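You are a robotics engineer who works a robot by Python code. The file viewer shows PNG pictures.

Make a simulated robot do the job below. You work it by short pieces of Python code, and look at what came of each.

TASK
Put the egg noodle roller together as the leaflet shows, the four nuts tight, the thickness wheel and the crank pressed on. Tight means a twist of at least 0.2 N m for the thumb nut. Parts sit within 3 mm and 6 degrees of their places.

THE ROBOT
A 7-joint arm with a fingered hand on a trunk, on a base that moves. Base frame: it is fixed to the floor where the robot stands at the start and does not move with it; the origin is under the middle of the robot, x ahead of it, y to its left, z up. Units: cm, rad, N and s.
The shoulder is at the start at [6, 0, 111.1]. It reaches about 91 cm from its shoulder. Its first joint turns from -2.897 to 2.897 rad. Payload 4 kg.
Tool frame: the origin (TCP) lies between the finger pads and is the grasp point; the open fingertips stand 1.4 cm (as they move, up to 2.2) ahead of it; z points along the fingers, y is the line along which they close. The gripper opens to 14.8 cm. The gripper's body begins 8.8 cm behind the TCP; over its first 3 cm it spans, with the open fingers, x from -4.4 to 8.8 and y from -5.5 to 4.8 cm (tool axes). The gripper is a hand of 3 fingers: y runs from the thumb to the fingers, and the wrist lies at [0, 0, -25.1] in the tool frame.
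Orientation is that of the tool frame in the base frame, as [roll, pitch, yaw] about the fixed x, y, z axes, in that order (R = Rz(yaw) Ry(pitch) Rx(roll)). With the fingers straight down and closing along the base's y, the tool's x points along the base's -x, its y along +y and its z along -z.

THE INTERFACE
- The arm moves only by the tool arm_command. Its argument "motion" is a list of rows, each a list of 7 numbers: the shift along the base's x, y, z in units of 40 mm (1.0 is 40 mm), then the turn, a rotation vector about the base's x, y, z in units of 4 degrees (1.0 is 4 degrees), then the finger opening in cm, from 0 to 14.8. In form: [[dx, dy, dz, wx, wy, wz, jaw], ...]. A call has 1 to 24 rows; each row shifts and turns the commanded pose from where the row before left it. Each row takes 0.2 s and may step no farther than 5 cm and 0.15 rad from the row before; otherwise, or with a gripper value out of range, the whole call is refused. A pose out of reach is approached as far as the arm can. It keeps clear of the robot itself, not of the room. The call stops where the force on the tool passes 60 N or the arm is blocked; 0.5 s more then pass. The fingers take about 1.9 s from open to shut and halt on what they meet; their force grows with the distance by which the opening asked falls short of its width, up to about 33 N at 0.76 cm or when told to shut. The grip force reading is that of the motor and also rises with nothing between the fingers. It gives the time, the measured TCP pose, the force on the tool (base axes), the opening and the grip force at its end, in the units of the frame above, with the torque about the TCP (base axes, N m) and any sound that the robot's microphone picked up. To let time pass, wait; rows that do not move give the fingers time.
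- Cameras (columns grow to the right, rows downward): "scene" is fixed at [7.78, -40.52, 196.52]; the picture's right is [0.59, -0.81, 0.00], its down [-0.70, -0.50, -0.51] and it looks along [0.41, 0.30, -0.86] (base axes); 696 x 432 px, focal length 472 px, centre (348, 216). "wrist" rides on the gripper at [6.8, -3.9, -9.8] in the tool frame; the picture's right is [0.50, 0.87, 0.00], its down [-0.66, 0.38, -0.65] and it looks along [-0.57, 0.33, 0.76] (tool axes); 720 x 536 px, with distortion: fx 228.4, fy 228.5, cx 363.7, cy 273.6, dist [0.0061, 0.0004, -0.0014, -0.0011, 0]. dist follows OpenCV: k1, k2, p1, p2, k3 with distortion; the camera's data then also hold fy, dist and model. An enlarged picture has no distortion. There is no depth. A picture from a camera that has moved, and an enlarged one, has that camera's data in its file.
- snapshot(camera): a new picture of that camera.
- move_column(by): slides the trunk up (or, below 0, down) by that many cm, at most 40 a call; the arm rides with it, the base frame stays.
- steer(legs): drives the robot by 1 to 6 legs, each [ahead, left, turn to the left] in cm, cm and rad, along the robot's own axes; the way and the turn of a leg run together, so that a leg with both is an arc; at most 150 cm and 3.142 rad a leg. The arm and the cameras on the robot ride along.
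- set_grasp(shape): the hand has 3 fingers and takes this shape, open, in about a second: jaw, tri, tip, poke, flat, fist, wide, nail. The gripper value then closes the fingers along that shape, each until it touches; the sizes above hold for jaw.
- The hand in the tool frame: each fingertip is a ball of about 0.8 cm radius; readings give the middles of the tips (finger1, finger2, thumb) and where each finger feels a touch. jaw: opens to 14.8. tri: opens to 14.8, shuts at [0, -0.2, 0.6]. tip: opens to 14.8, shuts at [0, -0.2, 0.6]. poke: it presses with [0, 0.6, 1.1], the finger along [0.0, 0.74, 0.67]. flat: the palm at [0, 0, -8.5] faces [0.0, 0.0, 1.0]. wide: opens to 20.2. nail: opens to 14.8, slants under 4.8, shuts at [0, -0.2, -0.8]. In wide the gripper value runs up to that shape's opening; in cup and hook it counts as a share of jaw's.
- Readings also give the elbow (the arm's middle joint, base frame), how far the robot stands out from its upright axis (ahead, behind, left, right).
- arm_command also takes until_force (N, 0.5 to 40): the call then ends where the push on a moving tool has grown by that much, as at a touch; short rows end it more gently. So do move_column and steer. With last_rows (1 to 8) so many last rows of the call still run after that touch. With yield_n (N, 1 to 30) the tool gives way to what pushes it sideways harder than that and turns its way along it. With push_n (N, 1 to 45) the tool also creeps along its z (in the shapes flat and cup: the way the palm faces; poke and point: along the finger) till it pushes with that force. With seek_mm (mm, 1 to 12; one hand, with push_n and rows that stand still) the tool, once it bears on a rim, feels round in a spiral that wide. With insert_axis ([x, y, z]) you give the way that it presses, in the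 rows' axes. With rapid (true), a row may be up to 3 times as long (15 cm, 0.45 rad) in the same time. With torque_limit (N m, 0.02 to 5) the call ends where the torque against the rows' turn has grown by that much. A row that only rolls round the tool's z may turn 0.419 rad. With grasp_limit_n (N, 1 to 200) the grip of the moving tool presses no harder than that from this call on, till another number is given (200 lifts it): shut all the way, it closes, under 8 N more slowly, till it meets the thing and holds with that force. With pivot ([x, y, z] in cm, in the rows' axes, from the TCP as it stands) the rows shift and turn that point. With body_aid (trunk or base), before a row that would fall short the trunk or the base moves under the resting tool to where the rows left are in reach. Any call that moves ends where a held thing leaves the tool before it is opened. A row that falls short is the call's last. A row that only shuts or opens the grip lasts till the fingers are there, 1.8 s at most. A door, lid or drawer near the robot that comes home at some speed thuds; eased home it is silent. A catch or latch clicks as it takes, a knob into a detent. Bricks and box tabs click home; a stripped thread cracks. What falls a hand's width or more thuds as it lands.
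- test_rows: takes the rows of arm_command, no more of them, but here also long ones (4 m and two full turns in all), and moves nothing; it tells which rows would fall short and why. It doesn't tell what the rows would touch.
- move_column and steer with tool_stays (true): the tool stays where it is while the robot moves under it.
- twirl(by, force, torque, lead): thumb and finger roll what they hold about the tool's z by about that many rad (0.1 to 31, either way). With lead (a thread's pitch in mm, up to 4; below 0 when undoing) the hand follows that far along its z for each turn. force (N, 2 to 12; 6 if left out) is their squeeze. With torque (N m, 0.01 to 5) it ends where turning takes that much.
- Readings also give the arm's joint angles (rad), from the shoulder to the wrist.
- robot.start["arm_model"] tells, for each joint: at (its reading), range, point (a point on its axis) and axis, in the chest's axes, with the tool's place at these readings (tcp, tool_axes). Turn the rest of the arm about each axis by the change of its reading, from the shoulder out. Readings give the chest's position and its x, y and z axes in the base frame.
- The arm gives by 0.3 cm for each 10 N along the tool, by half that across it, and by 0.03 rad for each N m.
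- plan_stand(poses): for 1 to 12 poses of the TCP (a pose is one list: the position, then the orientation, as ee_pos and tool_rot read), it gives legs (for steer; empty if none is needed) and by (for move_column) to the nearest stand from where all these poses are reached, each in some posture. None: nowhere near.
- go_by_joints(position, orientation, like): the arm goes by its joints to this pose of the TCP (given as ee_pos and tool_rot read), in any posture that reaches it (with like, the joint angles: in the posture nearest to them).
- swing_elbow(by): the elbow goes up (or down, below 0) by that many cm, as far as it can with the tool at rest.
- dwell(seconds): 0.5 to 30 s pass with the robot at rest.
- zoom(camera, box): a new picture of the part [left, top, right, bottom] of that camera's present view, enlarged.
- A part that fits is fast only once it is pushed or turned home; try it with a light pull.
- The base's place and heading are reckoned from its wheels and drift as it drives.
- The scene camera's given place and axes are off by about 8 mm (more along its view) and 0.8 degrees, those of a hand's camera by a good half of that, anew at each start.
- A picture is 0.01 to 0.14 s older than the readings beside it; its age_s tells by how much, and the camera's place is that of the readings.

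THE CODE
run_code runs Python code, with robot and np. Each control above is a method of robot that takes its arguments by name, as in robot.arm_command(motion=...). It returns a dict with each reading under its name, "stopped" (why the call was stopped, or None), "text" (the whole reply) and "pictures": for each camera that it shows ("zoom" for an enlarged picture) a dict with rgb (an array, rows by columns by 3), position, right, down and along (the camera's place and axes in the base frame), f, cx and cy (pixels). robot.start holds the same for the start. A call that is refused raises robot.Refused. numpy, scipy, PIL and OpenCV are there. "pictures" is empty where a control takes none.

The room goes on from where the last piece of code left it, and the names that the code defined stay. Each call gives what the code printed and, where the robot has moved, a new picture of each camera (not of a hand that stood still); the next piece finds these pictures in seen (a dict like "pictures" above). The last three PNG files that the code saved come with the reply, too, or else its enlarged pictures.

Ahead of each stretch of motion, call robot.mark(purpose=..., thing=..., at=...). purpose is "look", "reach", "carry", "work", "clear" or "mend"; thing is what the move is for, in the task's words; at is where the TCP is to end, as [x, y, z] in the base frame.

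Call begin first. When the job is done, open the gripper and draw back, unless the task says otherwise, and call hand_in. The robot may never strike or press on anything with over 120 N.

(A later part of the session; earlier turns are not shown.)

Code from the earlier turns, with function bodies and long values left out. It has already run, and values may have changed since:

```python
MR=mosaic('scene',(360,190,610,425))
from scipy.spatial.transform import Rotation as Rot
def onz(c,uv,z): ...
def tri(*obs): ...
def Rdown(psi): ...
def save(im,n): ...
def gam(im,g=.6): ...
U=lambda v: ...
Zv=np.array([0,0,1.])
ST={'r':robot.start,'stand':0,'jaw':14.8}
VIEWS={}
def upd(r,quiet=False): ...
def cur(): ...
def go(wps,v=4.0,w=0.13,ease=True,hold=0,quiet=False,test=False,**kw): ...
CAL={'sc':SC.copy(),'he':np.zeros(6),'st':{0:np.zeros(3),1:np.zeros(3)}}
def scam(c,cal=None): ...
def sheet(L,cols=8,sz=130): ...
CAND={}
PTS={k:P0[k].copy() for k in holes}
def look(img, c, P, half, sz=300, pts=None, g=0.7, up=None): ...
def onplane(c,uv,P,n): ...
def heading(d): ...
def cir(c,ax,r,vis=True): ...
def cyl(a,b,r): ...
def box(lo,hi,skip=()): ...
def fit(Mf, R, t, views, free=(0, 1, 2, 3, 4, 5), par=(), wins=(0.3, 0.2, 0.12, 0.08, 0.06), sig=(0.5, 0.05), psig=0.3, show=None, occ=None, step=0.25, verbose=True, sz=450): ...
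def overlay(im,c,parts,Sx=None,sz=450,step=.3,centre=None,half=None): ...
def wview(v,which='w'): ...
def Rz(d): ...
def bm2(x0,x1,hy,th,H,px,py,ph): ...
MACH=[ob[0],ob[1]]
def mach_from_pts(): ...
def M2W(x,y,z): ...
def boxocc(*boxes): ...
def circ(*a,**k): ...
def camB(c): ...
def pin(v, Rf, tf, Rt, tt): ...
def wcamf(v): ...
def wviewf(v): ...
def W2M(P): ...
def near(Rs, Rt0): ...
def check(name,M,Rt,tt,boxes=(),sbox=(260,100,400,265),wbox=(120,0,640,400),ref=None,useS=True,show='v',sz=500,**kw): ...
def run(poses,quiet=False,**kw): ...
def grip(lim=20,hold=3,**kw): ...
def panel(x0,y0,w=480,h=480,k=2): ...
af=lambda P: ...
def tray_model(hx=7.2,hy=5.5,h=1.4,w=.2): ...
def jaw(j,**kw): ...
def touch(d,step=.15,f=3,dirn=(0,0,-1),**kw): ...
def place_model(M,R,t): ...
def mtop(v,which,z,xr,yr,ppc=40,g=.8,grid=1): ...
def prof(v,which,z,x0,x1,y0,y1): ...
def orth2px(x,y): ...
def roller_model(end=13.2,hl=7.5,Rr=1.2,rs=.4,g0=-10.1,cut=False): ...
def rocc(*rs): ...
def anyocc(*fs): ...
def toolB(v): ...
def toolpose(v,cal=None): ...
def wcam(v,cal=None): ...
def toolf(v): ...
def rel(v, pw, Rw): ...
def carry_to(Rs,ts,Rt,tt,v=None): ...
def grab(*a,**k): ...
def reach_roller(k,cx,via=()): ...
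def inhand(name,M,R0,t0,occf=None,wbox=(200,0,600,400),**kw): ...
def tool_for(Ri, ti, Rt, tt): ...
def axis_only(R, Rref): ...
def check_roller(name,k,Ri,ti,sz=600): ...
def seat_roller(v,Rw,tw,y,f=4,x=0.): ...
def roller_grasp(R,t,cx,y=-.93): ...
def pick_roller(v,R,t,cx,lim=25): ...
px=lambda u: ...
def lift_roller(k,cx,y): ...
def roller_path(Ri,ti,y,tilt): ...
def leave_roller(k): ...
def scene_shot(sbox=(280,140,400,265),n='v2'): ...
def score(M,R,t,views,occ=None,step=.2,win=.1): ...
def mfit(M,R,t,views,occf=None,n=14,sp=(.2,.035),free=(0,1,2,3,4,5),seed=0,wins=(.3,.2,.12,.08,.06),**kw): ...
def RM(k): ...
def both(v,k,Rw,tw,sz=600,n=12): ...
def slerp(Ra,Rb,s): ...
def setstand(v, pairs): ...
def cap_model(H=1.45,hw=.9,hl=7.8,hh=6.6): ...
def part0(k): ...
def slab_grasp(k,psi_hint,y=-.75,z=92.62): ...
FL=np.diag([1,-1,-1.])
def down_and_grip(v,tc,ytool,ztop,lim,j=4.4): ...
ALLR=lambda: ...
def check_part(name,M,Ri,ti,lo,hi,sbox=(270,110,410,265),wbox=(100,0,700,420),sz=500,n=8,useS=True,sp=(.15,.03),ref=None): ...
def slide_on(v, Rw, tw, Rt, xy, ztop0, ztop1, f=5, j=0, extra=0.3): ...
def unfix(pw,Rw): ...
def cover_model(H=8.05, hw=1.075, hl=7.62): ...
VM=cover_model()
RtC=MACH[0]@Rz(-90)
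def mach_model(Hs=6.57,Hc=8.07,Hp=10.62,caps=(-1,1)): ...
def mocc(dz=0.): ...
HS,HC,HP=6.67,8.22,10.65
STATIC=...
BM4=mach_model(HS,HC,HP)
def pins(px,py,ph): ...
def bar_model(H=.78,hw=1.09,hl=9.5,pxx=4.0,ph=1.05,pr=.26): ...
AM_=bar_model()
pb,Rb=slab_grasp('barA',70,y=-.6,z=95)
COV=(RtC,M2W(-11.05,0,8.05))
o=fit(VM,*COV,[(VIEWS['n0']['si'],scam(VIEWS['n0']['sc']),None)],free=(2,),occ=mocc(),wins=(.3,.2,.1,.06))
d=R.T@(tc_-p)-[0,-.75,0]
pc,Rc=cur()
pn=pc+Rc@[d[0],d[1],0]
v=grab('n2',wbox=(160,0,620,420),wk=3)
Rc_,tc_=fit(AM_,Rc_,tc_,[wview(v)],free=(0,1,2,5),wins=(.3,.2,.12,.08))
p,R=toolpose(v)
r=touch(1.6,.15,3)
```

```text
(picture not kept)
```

```python
r=upd(robot.arm_command(motion=[[0,0,0,0,0,0,0]]*6,grasp_limit_n=8,push_n=3));ST['jaw']=0;print(r['fingertips'])
robot.mark(purpose='carry',thing='tie bar',at=M2W(0,7.3,8.2).tolist())
r=upd(robot.arm_command(motion=[[0,0,.1,0,0,0,0],[0,0,.2,0,0,0,0],[0,0,.2,0,0,0,0],[0,0,0,0,0,0,0],[0,0,0,0,0,0,0]]));print(r['fingertips'])
def held(name,M,Ri,ti,sbox,sp=(.15,.05),n=8,sz=450,wbox=(160,0,640,420),**kw):
    v=grab(name,wbox=wbox,wk=3,sbox=sbox);p,R=toolpose(v)
    vs=[wview(v)]+([wview(v,'s')] if sbox else []);Rw,tw=mfit(M,R@Ri,p+R@ti,vs,n=n,sp=sp,**kw)
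    R2,t2=R.T@Rw,R.T@(tw-p);print('in tool',t2,np.degrees(Rot.from_matrix(R2@Ri.T).as_rotvec()))
    print('tips in part frame',[(R2.T@(np.array(f)-t2)).round(2) for f in ST['r']['fingertips']])
    save(np.hstack([overlay(a,b,[(M,Rw,tw)],c,sz,.4) for a,b,c in vs]),'v');return v,R2,t2
v,Ri,ti=held('n3',AM_,FL,np.array([0,-.8,-.8]),(260,90,350,165))
```

```text
t=222.4 p [74.41, 23.78, 90.67] psi 71.8 tilt 0.2 F [-0.4, -0.1, 2.7] T [-0.01, 0.02, 0.02] w 2.56 g 7.9 
    mean force: [0.17, 0.03, 2.52]
    touch: [[1.32, 0.42, -0.51], [-1.08, 0.39, -0.45], [-0.02, -1.85, -0.72]]
    joints allow a turn about the tool's z of: [5.236, -2.269]
[[1.4, 1.02, -0.96], [-1.2, 0.98, -0.99], [-0.01, -2.42, -0.89]]
t=223.5 p [74.36, 23.94, 92.59] psi 71.8 tilt 0.2 F [0.3, -0.1, -0.5] T [-0.01, 0.0, 0.01] w 2.45 g 8.0 
    mean force: [-0.02, 0.22, -0.82]
    touch: [[1.32, 0.32, -0.43], [-1.1, 0.32, -0.51], [-0.02, -1.91, -0.86]]
    joints allow a turn about the tool's z of: [5.236, -2.269]
[[1.44, 1.02, -1.04], [-1.21, 0.99, -0.92], [0.0, -2.4, -0.87]]
scores [409, 355, 345, 283, 281, 247, 208, 168] spread of best 3 [0.14 0.01 0.15]
in tool [-0.11 -0.57 -0.46] [ 1.23 -3.04  0.36]
tips in part frame [array([ 1.53, -1.57,  0.69]), array([-1.11, -1.56,  0.43]), array([0.08, 1.84, 0.38])]
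at 224 s; pictures: scene, wrist, v.png
```

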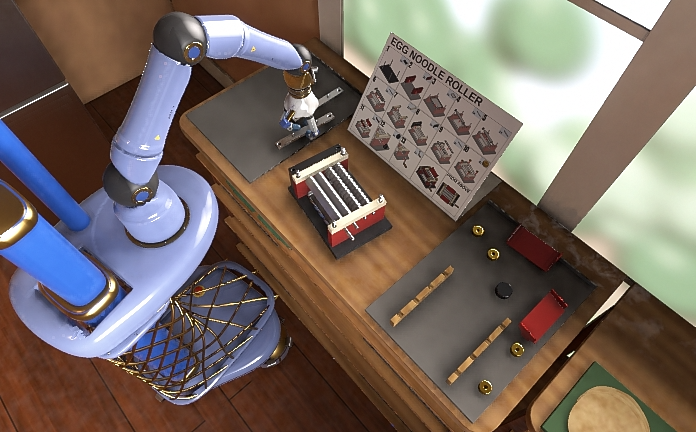

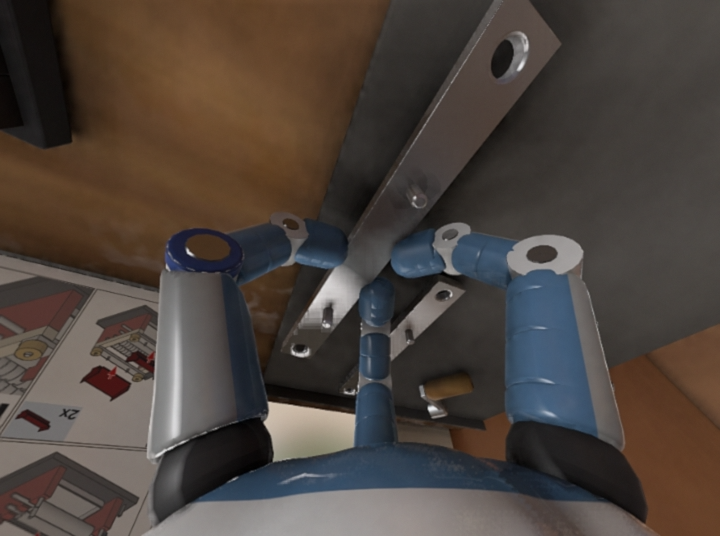

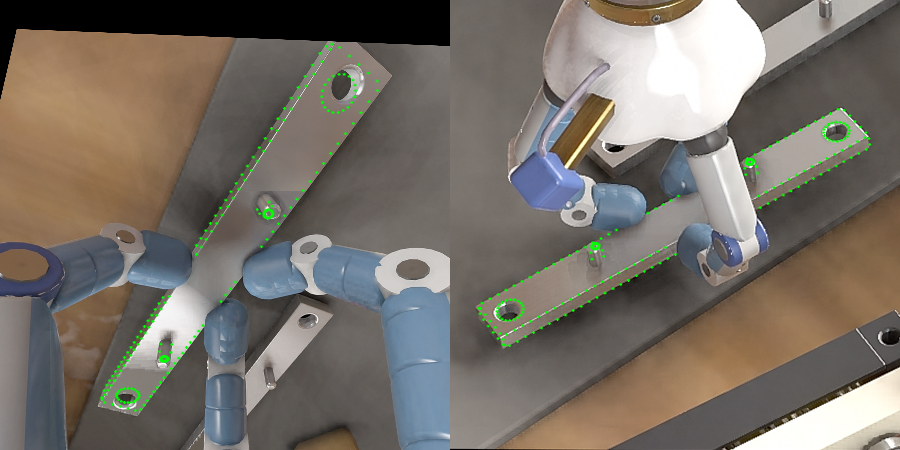

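```python
v,Ri,ti=held('n4',AM_,FL,np.array([0,-.7,-.65]),None,sp=(.12,.02))
STATIC.append((*COV,[-7.6,-1.05,-8.05],[7.6,1.05,-.03]))
BM5=BM4+place_model(cover_model()[:13],Rz(-90),np.array([-11.05,0,8.1]))
RQ=Rdown(heading(MACH[0][:,0])+90)
RtB=near(RQ@FL,MACH[0])
pb,Rb=unfix(*tool_for(Ri,ti,RtB,M2W(0,6.6,HP+.9+.78)));p,R=cur()
wps=[(p+[-.5,-.5,5],R),([70,17,105],Rdown(45)),(pb+[1,5,2.5],Rdown(-10)),(pb,Rb)];go(wps,test=True)
r=go(wps,v=3,w=.12);print(r['fingertips'])
v,Rw,tw=check_part('n5',AM_,Ri,ti,[-9.5,-1.1,-.8],[9.5,1.1,0],ref=BM5,wbox=(0,0,640,420),sp=(.1,.015))
for s in(-1,1): print('hole bottom',W2M(tw+Rw@[s*8.5,0,-.78]))
```

```text
scores [256, 249, 249, 243, 243, 242, 139, 123] spread of best 3 [0.   0.01 0.03]
in tool [ 0.11 -0.67 -0.85] [ 0.9  -2.69  0.26]
tips in part frame [array([ 1.33, -1.68,  0.28]), array([-1.31, -1.67,  0.03]), array([-0.11,  1.73, -0.02])]
15 every row is in reach
fingertips at the last pose, as now bent (base frame): [[68.7, -1.1, 104.5], [67.8, -3.6, 104.3], [65.0, -1.3, 104.2]]
t=227.4 p [67.15, -2.14, 103.52] psi -20.6 tilt 2.9 F [0.0, -0.4, -0.9] T [-0.01, -0.01, 0.03] w 2.44 g 7.9 
    touch: [[1.3, 0.25, -0.35], [-1.1, 0.32, -0.55], [-0.03, -1.9, -0.67]]
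    joints allow a turn about the tool's z of: [4.014, -3.142]
[[1.48, 0.9, -0.89], [-1.32, 0.81, -0.79], [0.0, -2.4, -0.87]]
fit: n 197 inl 0.89 t [60.12  0.05 91.7 ] dt [ 0.13 -0.06  0.09] drot [ 0.    0.   -0.06] par [] sd [0.03, 0.01, 0.02, 0.11]
scores [408, 408, 407, 404, 402, 401, 396, 299] spread of best 3 [0. 0. 0.]
in tool [ 0.06 -0.69 -0.82] [ 2.99 -0.69  0.25]
hole bottom [ 8.36  6.69 11.91]
hole bottom [-8.64  6.65 11.7 ]
at 227 s; pictures: scene, wrist, v.png
```

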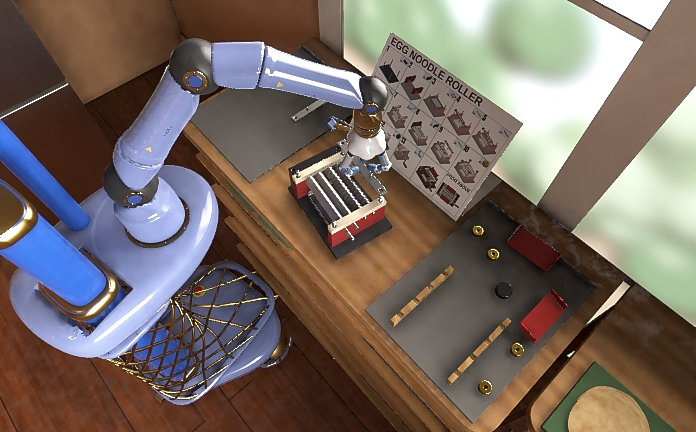

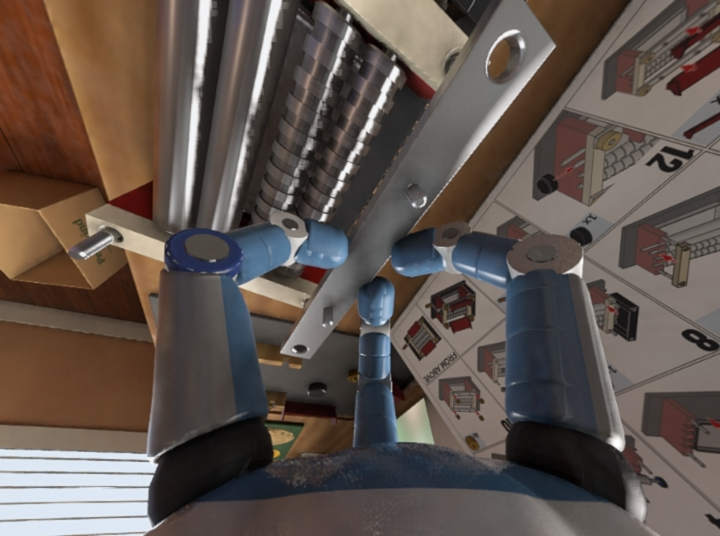

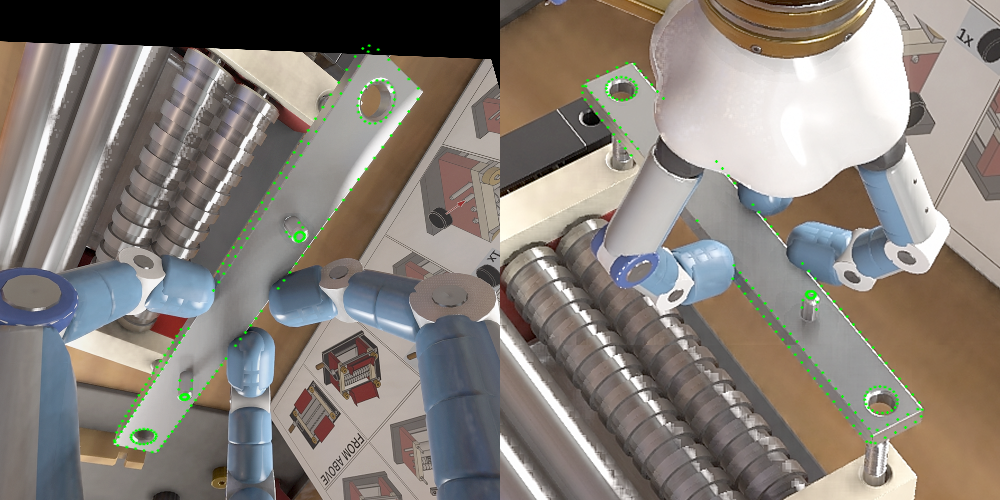

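```python
FIX=v['fix']
r=slide_on(v,Rw,tw,near(Rw,MACH[0]),(0,6.6),HP+.35+.78,HC+.78,f=3)
im,c=scene_shot((310,130,410,240),'v')
```

```text
t=230.5 p [67.2, -2.2, 100.14] psi -20.9 tilt 5.0 F [1.1, -0.1, 1.2] T [-0.01, 0.02, -0.01] w 2.2 g 7.7 STOP: stopped in row 13: the force on the tool changed by as much as was asked; the commanded pose now lies on the row's line, as far along as the tool got
    touch: [[1.07, 0.32, -0.43], [-0.75, 0.3, -0.33], [0.03, -1.86, -0.13]]
    joints allow a turn about the tool's z of: [4.014, -3.316]
above the seat by about 0.17
at 231 s; pictures: scene, wrist, v.png
```

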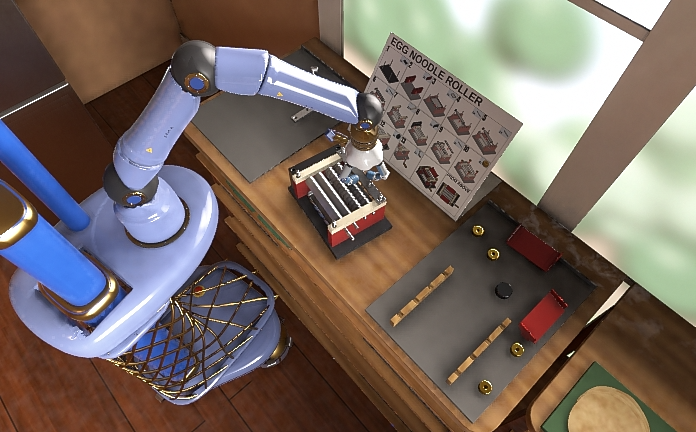

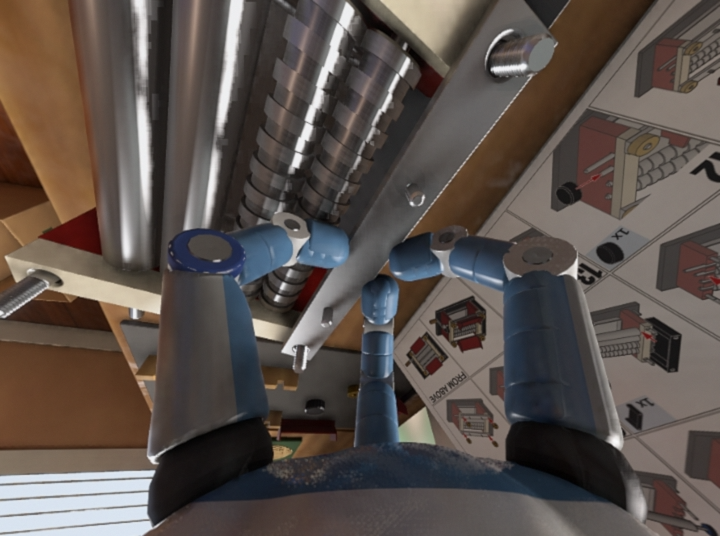

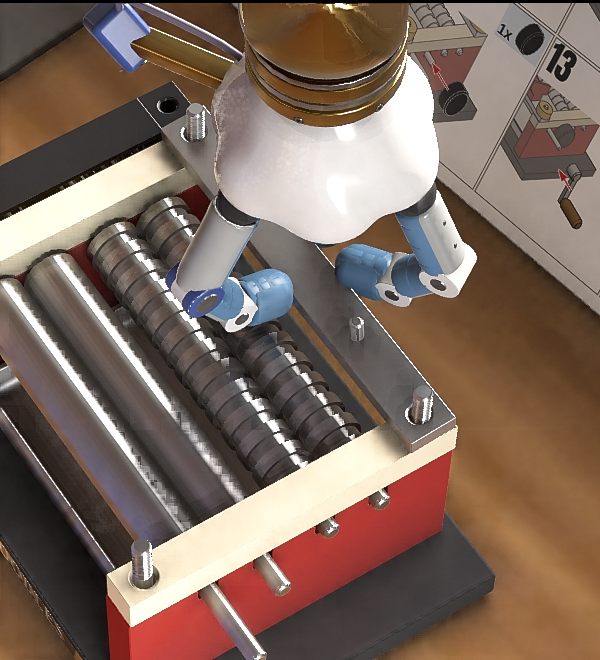

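```python
robot.mark(purpose='clear',thing='tie bar',at=[67,-2,105])
jaw(4.7);p,R=cur();print(ST['r']['fingertips'])
pb,Rb=slab_grasp('barB',-100,y=-.75,z=92.2)
robot.mark(purpose='reach',thing='tie bar',at=[pb[0],pb[1],90.8])
wps=[(p+[0,0,4.5],R),([70,12,105],Rdown(-55)),(pb+[-3,-2,8],Rb),(pb+[0,0,3],Rb),(pb,Rb)];go(wps,test=True)
r=go(wps,v=3.8);print(r['fingertips'])
v=grab('m0',wbox=(160,0,640,420),wk=3,sbox=(280,130,400,265))
Rc_,tc_=fit(AM_,*part0('barB'),[wview(v)],free=(0,1,2,5),wins=(.3,.2,.12,.08),show='v',sz=400);p,R=toolpose(v);print(R.T@(tc_-p),heading(R[:,0])-heading(Rc_[:,0]))
BARS=[(MACH[0],M2W(0,s*6.6,HC+.78)) for s in(1,-1)]
o=fit(AM_,*BARS[0],[(v['si'],scam(v['sc']),None)],free=(2,3,4),wins=(.3,.2,.1,.06));print(W2M(o[1]))
```

```text
[[2.66, 1.6, -0.88], [-2.71, 1.67, -0.82], [0.06, -3.2, -0.85]]
16 every row is in reach
fingertips at the last pose, as now bent (base frame): [[87.4, 24.7, 92.9], [82.2, 25.8, 92.9], [85.9, 30.0, 92.9]]
t=235.5 p [85.2, 26.83, 92.06] psi -102.1 tilt 0.1 F [-0.5, 0.5, -0.8] T [-0.01, -0.01, -0.01] w 4.76 g 0.0 
    joints allow a turn about the tool's z of: [1.745, -5.061]
[[2.66, 1.57, -0.85], [-2.71, 1.67, -0.82], [0.06, -3.2, -0.85]]
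fit: n 305 inl 0.75 t [85.5  27.12 91.65] dt [ 0.07  0.06 -0.06] drot [0.   0.   0.05] par [] sd [0.01, 0.01, 0.03, 0.06]
[ 0.09 -0.85  0.38] 0.04704178026340422
fit: n 337 inl 0.93 t [ 66.14  -2.28 100.68] dt [0.   0.   0.07] drot [-0.18 -0.23  0.  ] par [] sd [0.02, 0.51, 1.17]
[0.   6.6  9.07]
at 235 s; pictures: scene, wrist, v.png
```

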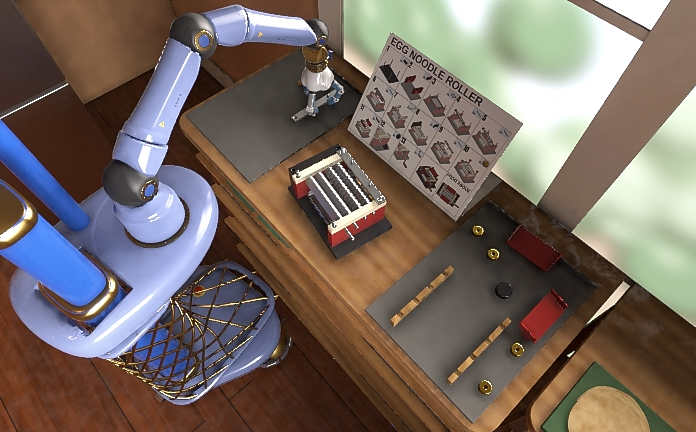

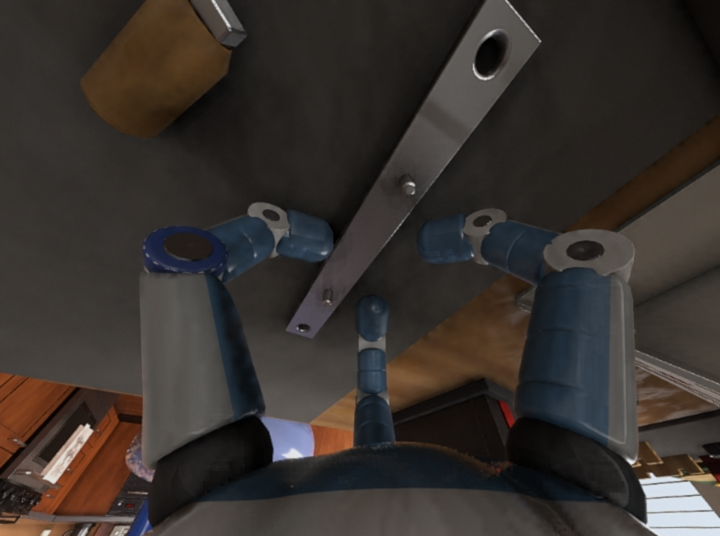

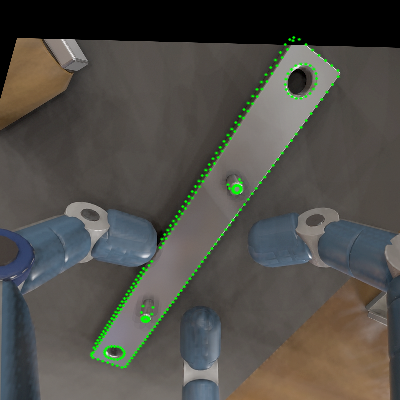

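```python
def nail_pick(v,tc,ytool=-.73,lim=6,depth=1.8):
    p,R=toolpose(v);d=R.T@(tc-p)-[0,ytool,0];pc,Rc=cur();pn=pc+Rc@[d[0],d[1],0]
    r=run([(pn-[0,0,z],Rc,ST['jaw']) for z in np.r_[.1,.4,.7,np.arange(.9,depth,.15)]],until_force=3)
    if not r['stopped']: return r
    r=upd(robot.arm_command(motion=[[0,0,0,0,0,0,0]]*6,grasp_limit_n=lim,push_n=3));ST['jaw']=0;print(r['fingertips']);return r
def lift2():
    r=upd(robot.arm_command(motion=[[0,0,.1,0,0,0,0],[0,0,.2,0,0,0,0],[0,0,.2,0,0,0,0]]));print(r['fingertips']);return r
r=nail_pick(v,tc_)
robot.mark(purpose='carry',thing='tie bar',at=M2W(0,-5.9,8.2).tolist())
r=lift2()
v,Ri,ti=held('m1',AM_,FL,np.array([0,-.7,-.8]),None,sp=(.12,.025),sz=400)
```

```text
t=237.9 p [85.26, 26.95, 90.77] psi -102.0 tilt 0.2 F [0.5, -0.4, 1.6] T [-0.03, 0.02, -0.01] w 4.79 g 0.1 STOP: stopped in row 9: the force on the tool changed by as much as was asked; the commanded pose now lies on the row's line, as far along as the tool got
    touch: [[2.15, 1.41, 0.07], [-2.3, 1.36, 0.02], -]
    joints allow a turn about the tool's z of: [1.745, -5.061]
t=240.4 p [85.22, 27.03, 90.76] psi -102.0 tilt 0.3 F [-0.2, 0.7, 3.7] T [-0.01, -0.01, -0.01] w 2.61 g 5.5 
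    mean force: [-0.15, 0.5, 2.66]
    touch: [[1.43, 0.4, -0.66], [-1.18, 0.27, -0.46], [0.04, -1.85, -0.73]]
    joints allow a turn about the tool's z of: [1.745, -5.061]
[[1.52, 1.02, -0.97], [-1.33, 1.06, -0.85], [0.06, -2.36, -0.85]]
t=241.4 p [85.24, 26.95, 92.58] psi -102.0 tilt 0.2 F [-0.2, 0.6, -0.1] T [-0.02, -0.01, -0.02] w 2.5 g 6.0 
    touch: [[1.45, 0.37, -0.41], [-1.28, 0.31, -0.5], [-0.04, -1.93, -0.79]]
    joints allow a turn about the tool's z of: [1.745, -5.061]
[[1.45, 0.98, -0.87], [-1.41, 0.89, -0.92], [-0.01, -2.43, -0.8]]
scores [223, 208, 208, 206, 191, 179, 171, 170] spread of best 3 [0.01 0.01 0.04]
in tool [ 0.02 -0.66 -0.77] [ 1.81 -3.51  1.4 ]
tips in part frame [array([ 1.46, -1.59,  0.24]), array([-1.4 , -1.58,  0.11]), array([-0.07,  1.77, -0.03])]
at 241 s; pictures: scene, wrist, v.png
```

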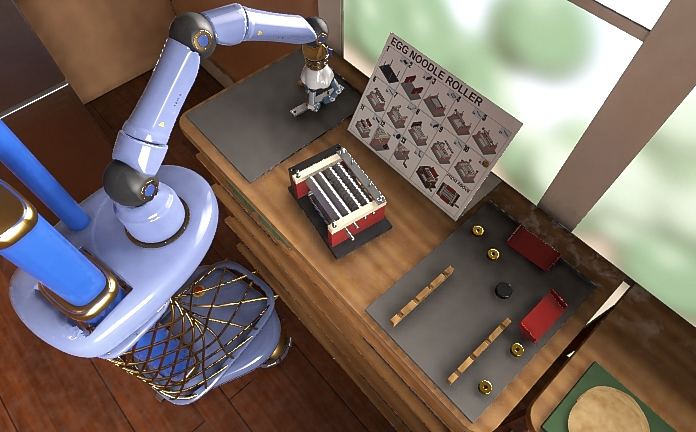

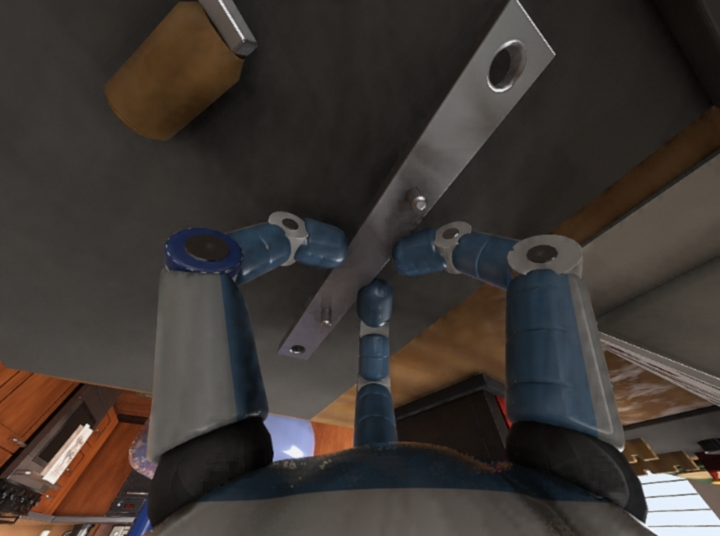

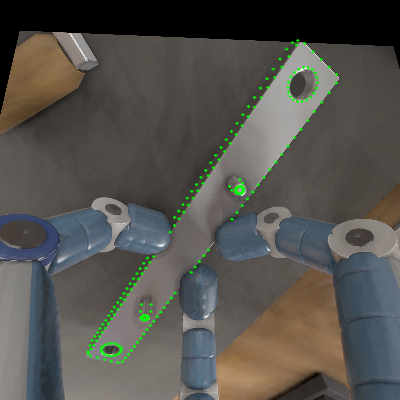

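```python
STATIC.append((*BARS[0],[-9.45,-1.05,-.78],[9.45,1.05,-.03]))
BM6=BM5+place_model(AM_[:12],np.eye(3),np.array([0,6.6,HC+.8]))
pb,Rb=unfix(*tool_for(Ri,ti,RtB,M2W(0,-6.6,HP+.9+.78)));p,R=cur()
wps=[(p+[-1.5,0,5],R),([70,21,105],Rdown(-75)),(pb+[2,6,3],Rdown(-28)),(pb,Rb)];go(wps,test=True)
r=go(wps,v=3.2,w=.12);print(r['fingertips'])
v,Rw,tw=check_part('m2',AM_,Ri,ti,[-9.5,-1.1,-.8],[9.5,1.1,0],ref=BM6,wbox=(100,0,720,420),sp=(.1,.015))
for s in(-1,1): print('hole bottom',W2M(tw+Rw@[s*8.5,0,-.78]))
```

```text
15 every row is in reach
fingertips at the last pose, as now bent (base frame): [[56.2, 3.6, 104.4], [55.1, 0.9, 104.2], [52.5, 3.3, 104.1]]
t=245.2 p [54.78, 2.57, 103.49] psi -19.9 tilt 3.8 F [-0.4, -0.2, -1.0] T [-0.04, -0.02, -0.03] w 2.54 g 5.8 
    touch: [[1.41, 0.35, -0.27], [-1.31, 0.25, -0.53], [0.02, -1.91, -0.71]]
    joints allow a turn about the tool's z of: [4.538, -2.443]
[[1.64, 0.98, -0.96], [-1.41, 0.89, -0.92], [-0.01, -2.43, -0.8]]
fit: n 504 inl 0.82 t [60.19  0.11 91.79] dt [ 0.2  -0.01  0.18] drot [0.  0.  0.1] par [] sd [0.01, 0.01, 0.01, 0.05]
scores [454, 453, 453, 453, 452, 452, 452, 216] spread of best 3 [0. 0. 0.]
in tool [ 0.01 -0.67 -0.83] [ 4.15 -0.47 -0.5 ]
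hole bottom [ 8.61 -6.63 11.8 ]
hole bottom [-8.39 -6.75 11.57]
at 245 s; pictures: scene, wrist, v.png
```

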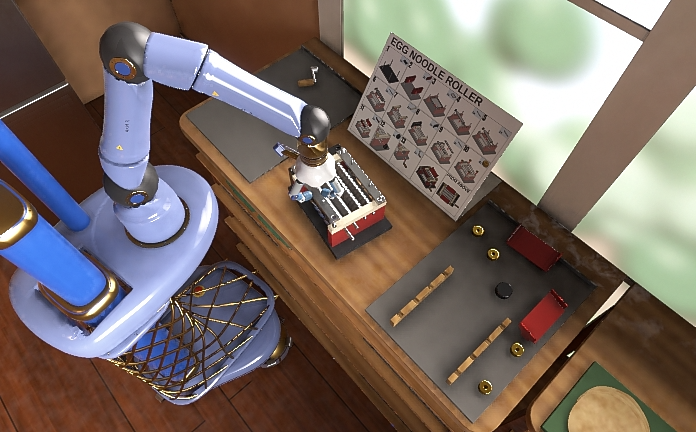

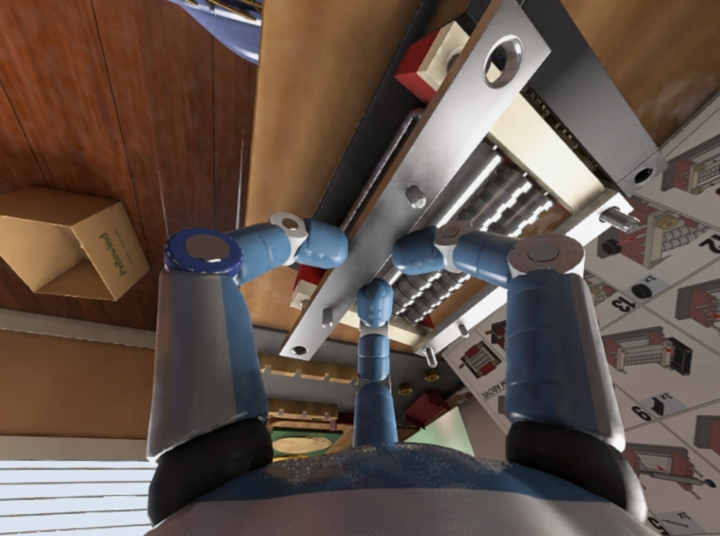

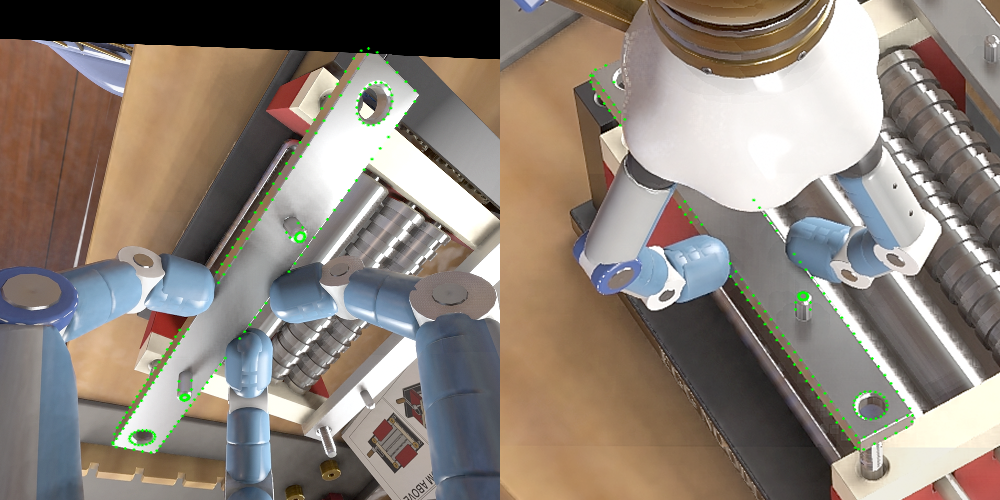

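```python
FIX=v['fix']
r=slide_on(v,Rw,tw,near(Rw,MACH[0]),(0,-6.6),HP+.35+.78,HC+.78,f=3)
# the nuts, from the pictures at hand
cs=scam(VIEWS['sR']['sc']);L=[]
for k in('nut1','nut4'): L.append((k,look(MR,cs,PTS[k]-[0,0,.4],2,300)[0]))
for vn,k in(('C2h','nut1'),('R2h','nut4')):
    vv=VIEWS[vn];L.append((k,look(vv['wi'],wcam(vv),PTS['nut4' if vn=='R2h' else 'nut3']-[0,0,.4],2,300)[0]))
save(sheet(L,4,300),'v')
```

```text
t=248.5 p [54.93, 2.62, 100.04] psi -20.3 tilt 7.2 F [0.0, -0.3, -0.2] T [-0.02, 0.0, -0.02] w 2.57 g 6.8 STOP: stopped in row 13: the force on the tool changed by as much as was asked; the commanded pose now lies on the row's line, as far along as the tool got
    touch: [[1.35, 0.32, -0.23], [-1.28, 0.29, -0.5], [0.0, -1.93, -0.67]]
    joints allow a turn about the tool's z of: [4.538, -2.269]
above the seat by about -0.04
at 248 s; pictures: scene, wrist, v.png
```

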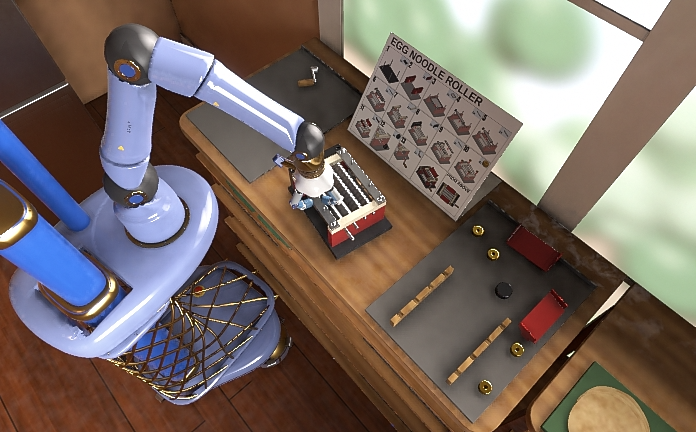

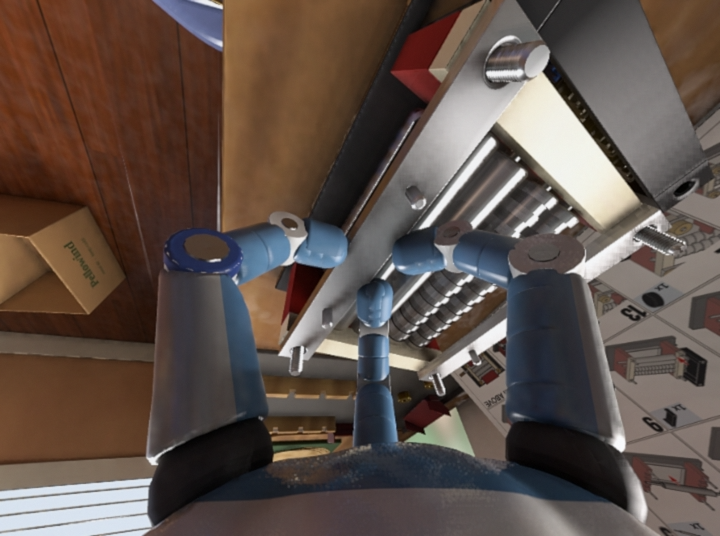

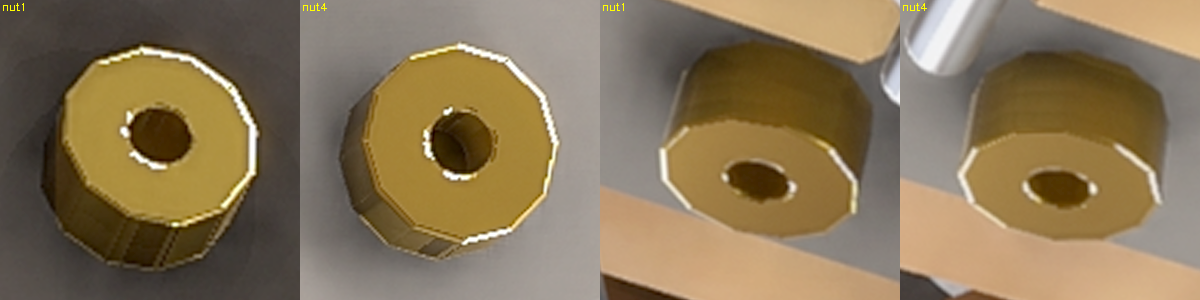

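```python
L=[];VC={}
for nm,P,views in(('c1',[78,-46,92.5],['sR','r0','C2h']),('c2',[63,-55.5,92.5],['sR','r0','C1h'])):
    for vn in views:
        vv=VIEWS[vn];im,c=(vv['si'],scam(vv['sc'])) if vn=='sR' else (vv['wi'],wcam(vv))
        o,vc=look(im,c,P,8.5,500,None,.55);VC[nm,vn]=vc;L.append((nm+' '+vn,o))
save(sheet(L,3,500),'v')
p11=panel(60,1240,460,500,2);pf=panel(1490,1290,460,420,2)
save(np.hstack([gam(p11[:840],.7),gam(pf,.7)]),'v2')
```

```text
at 248 s; pictures: v.png, v2.png
```

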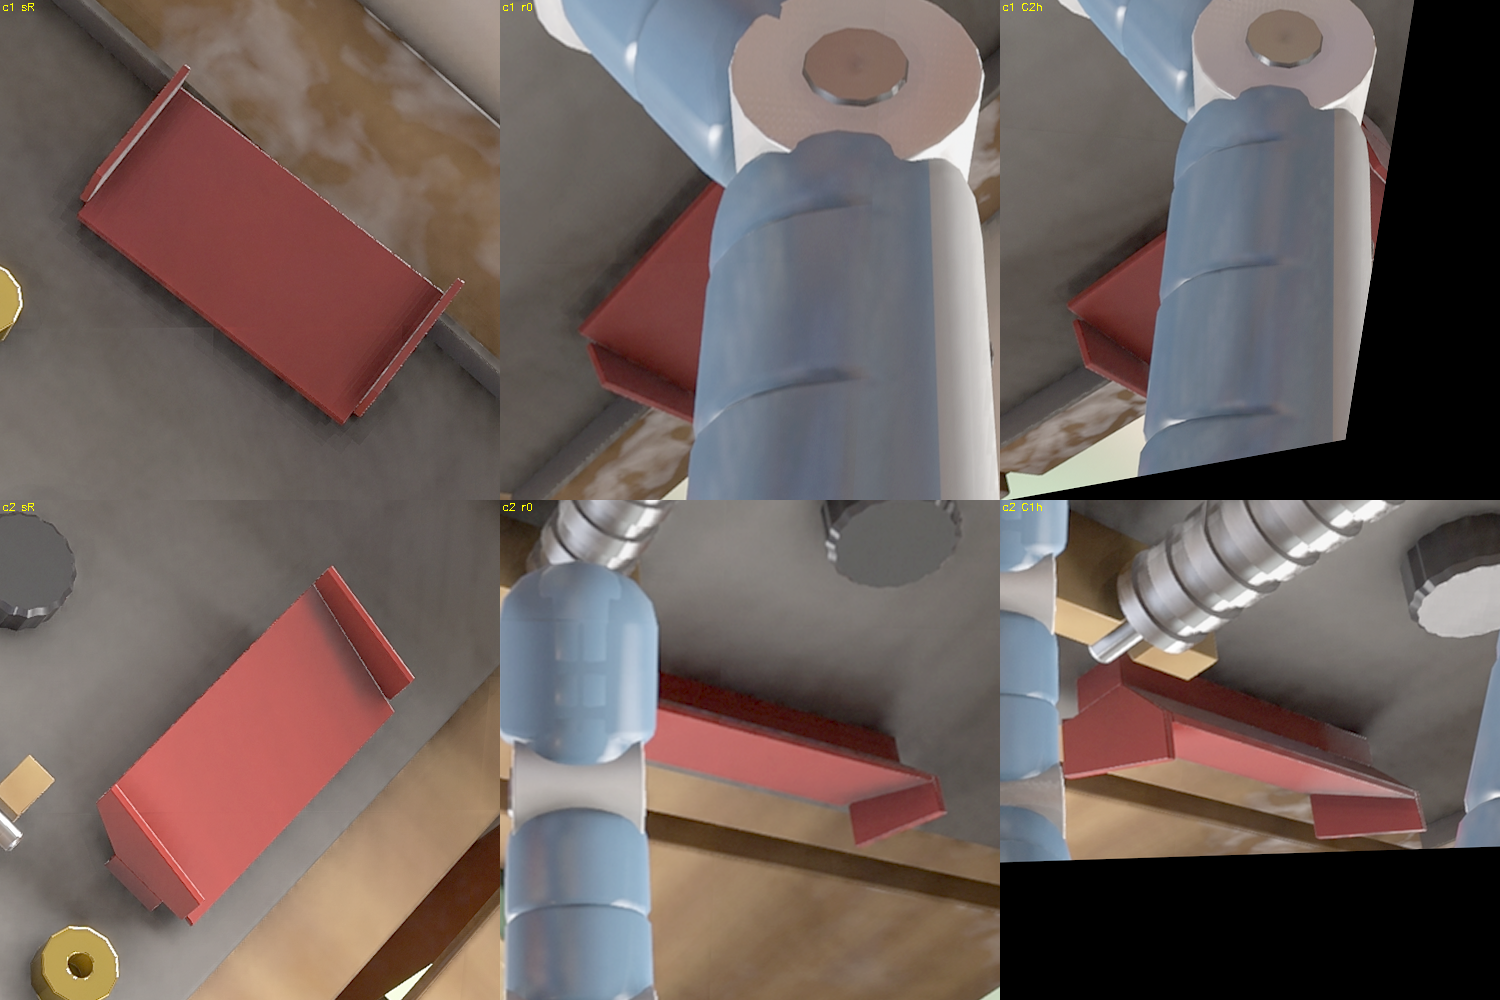

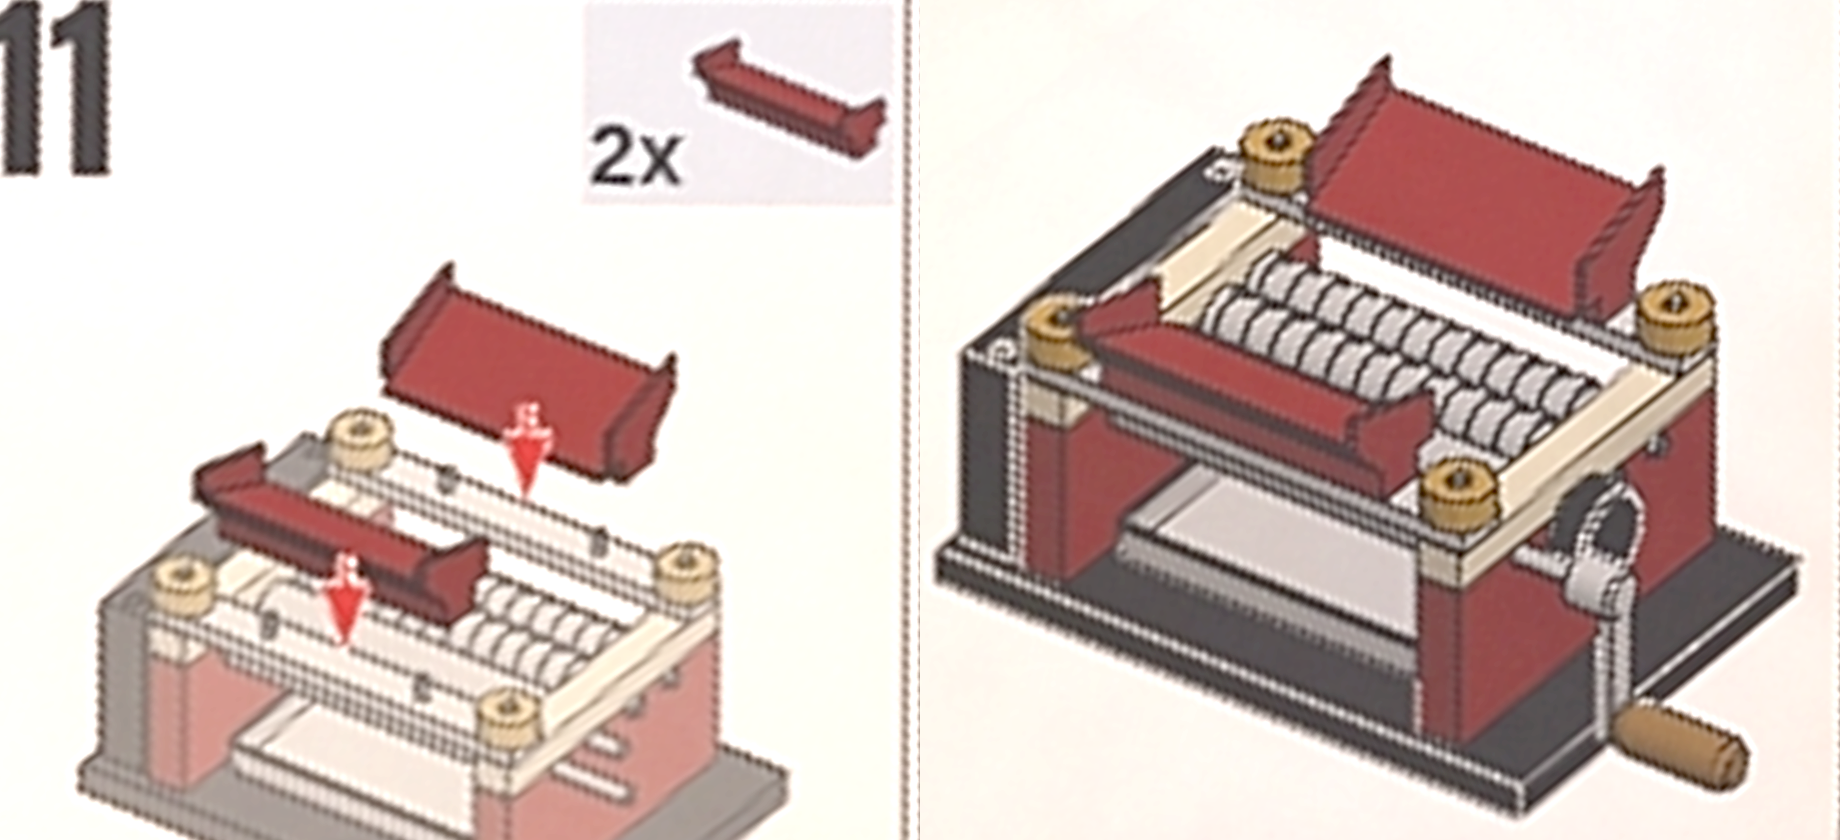

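```python
A_,B_,C_=VC['c2','sR'],VC['c2','r0'],VC['c2','C1h']
T={'nTH':((A_,(115,286)),(C_,(171,257))),'nTL':((A_,(201,402)),(C_,(65,278))),'nBH':((A_,(99,303)),(C_,(170,212))),
'fTH':((A_,(331,67)),(B_,(444,312)),(C_,(424,330))),'fTL':((A_,(412,180)),(B_,(357,345)),(C_,(316,337))),'fBL':((A_,(390,199)),(B_,(351,303)),(C_,(312,296))),'fBH':((A_,(316,87)),(B_,(436,277)),(C_,(417,293)))}
Q={k:tri(*o)[0] for k,o in T.items()}
Q['foot1']=onz(A_,(108,363),90.9);Q['foot2']=onz(A_,(154,408),90.9);Q['foot3']=onz(C_,(367,237),90.9);Q['foot3b']=onz(B_,(394,237),90.9)
ex=U((Q['fTH']-Q['nTH'])*[1,1,0]);ey=np.cross(Zv,ex);O=(Q['foot1']+Q['foot2'])/2;O=O+ex*((Q['fTH']+Q['nTH'])/2-O)@np.eye(3)*0 if False else O+ex*(((Q['fTH']+Q['nTH'])/2-O)@ex)
print(heading(ex),O)
for k,q in Q.items(): print(k,np.array([(q-O)@ex,(q-O)@ey,(q-O)[2]]),tri(*T[k])[1] if k in T else '')
def onx(uv,x): q=onplane(A_,uv,O+ex*x,ex);return np.array([(q-O)@ey,(q-O)[2]])
print([onx(u,-6.0) for u in[(99,303),(113,286),(199,404),(192,422),(112,355),(172,404),(159,404)]],onx((393,212),6.0))
```

```text
-11.921234519692742 [ 62.85 -55.81  90.9 ]
nTH [-5.86  2.78  4.3 ] [0.02, 0.02]
nTL [-6.01 -1.91  3.06] [0.04, 0.04]
nBH [-5.88  2.8   2.88] [0.13, 0.13]
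fTH [5.86 2.78 4.34] [0.02, 0.05, 0.05]
fTL [ 5.77 -1.98  2.92] [0.02, 0.08, 0.07]
fBL [ 5.76 -1.91  1.15] [0.08, 0.12, 0.13]
fBH [5.88 2.72 2.86] [0.13, 0.06, 0.11]
foot1 [-5.94  1.08  0.  ] 
foot2 [-5.93 -1.08  0.  ] 
foot3 [5.85 1.16 0.  ] 
foot3b [5.86 1.16 0.  ] 
[array([2.74, 2.85]), array([2.82, 4.45]), array([-1.94,  2.75]), array([-2.25,  1.43]), array([1.19, 0.77]), array([-1.36,  1.33]), array([-1.08,  0.63])] [-2.42  0.16]
at 248 s; pictures: none, as the robot has not moved
```

```python
robot.mark(purpose='clear',thing='tie bar',at=[55,2.6,106])
jaw(4.7);p,R=cur()
r=go([(p+[0,0,2.5],R),(p+[0,0,6.5],Rdown(-25),10)],v=2.5)
robot.mark(purpose='reach',thing='nut',at=[41.8,-52.3,92.5])
r=upd(robot.set_grasp(shape='tip'),True);ST['jaw']=14.8
x,y,h=ST['r']['robot x, y, heading'];d=Rz(-np.degrees(h))@[10.4-x,-20-y,0]
r=upd(robot.steer(legs=[[float(d[0]),float(d[1]),0]]));ST['stand']=4;CAL['st'][4]=CAL['st'][2].copy();print(r['robot x, y, heading'],r['joint angles'])
STATIC.append((*BARS[1],[-9.45,-1.05,-.78],[9.45,1.05,-.03]))
BM7=BM6+place_model(AM_[:12],np.eye(3),np.array([0,-6.6,HC+.8]))
v=grab('u0',wbox=(0,0,720,420),wk=3,sbox=(280,140,400,265))
L=[]
for k in['nut1','nut2','nut3','nut4','wheel']:
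    if k=='nut2':PTS[k]=onz(scam(VIEWS['sR']['sc']),(800,383),92.09)
    uv,Q,pv=circ(v['wi'],wcam(v),PTS[k],1.27 if k!='wheel' else 1.62,1.5,30);CAND['u0',k]=uv;L.append((k,pv));print(k,Q-PTS[k])
save(sheet(L,5,130),'v');save(v['si'],'v2')
```

```text
t=251.3 p [54.94, 2.7, 106.45] psi -25.0 tilt 0.4 F [-1.1, -0.4, -0.1] T [0.01, -0.04, 0.02] w 9.59 g 0.1 
    joints allow a turn about the tool's z of: [4.363, -2.443]
t=256.3 p [43.23, -50.59, 106.55] psi -25.0 tilt 0.4 F [0.0, 0.0, -0.1] T [-0.01, 0.01, -0.02] w 14.7 g 0.0 
[10.46, -19.98, 0.012] [0.407, 0.23, -0.538, 1.855, 0.136, 1.096, -0.552]
nut1 [nan nan nan]
nut2 [-1.49 -0.28  0.  ]
nut3 [0.55 0.14 0.  ]
nut4 [0.58 0.15 0.  ]
wheel [-1.25  0.23  0.  ]
at 256 s; pictures: scene, wrist, v.png, v2.png
```

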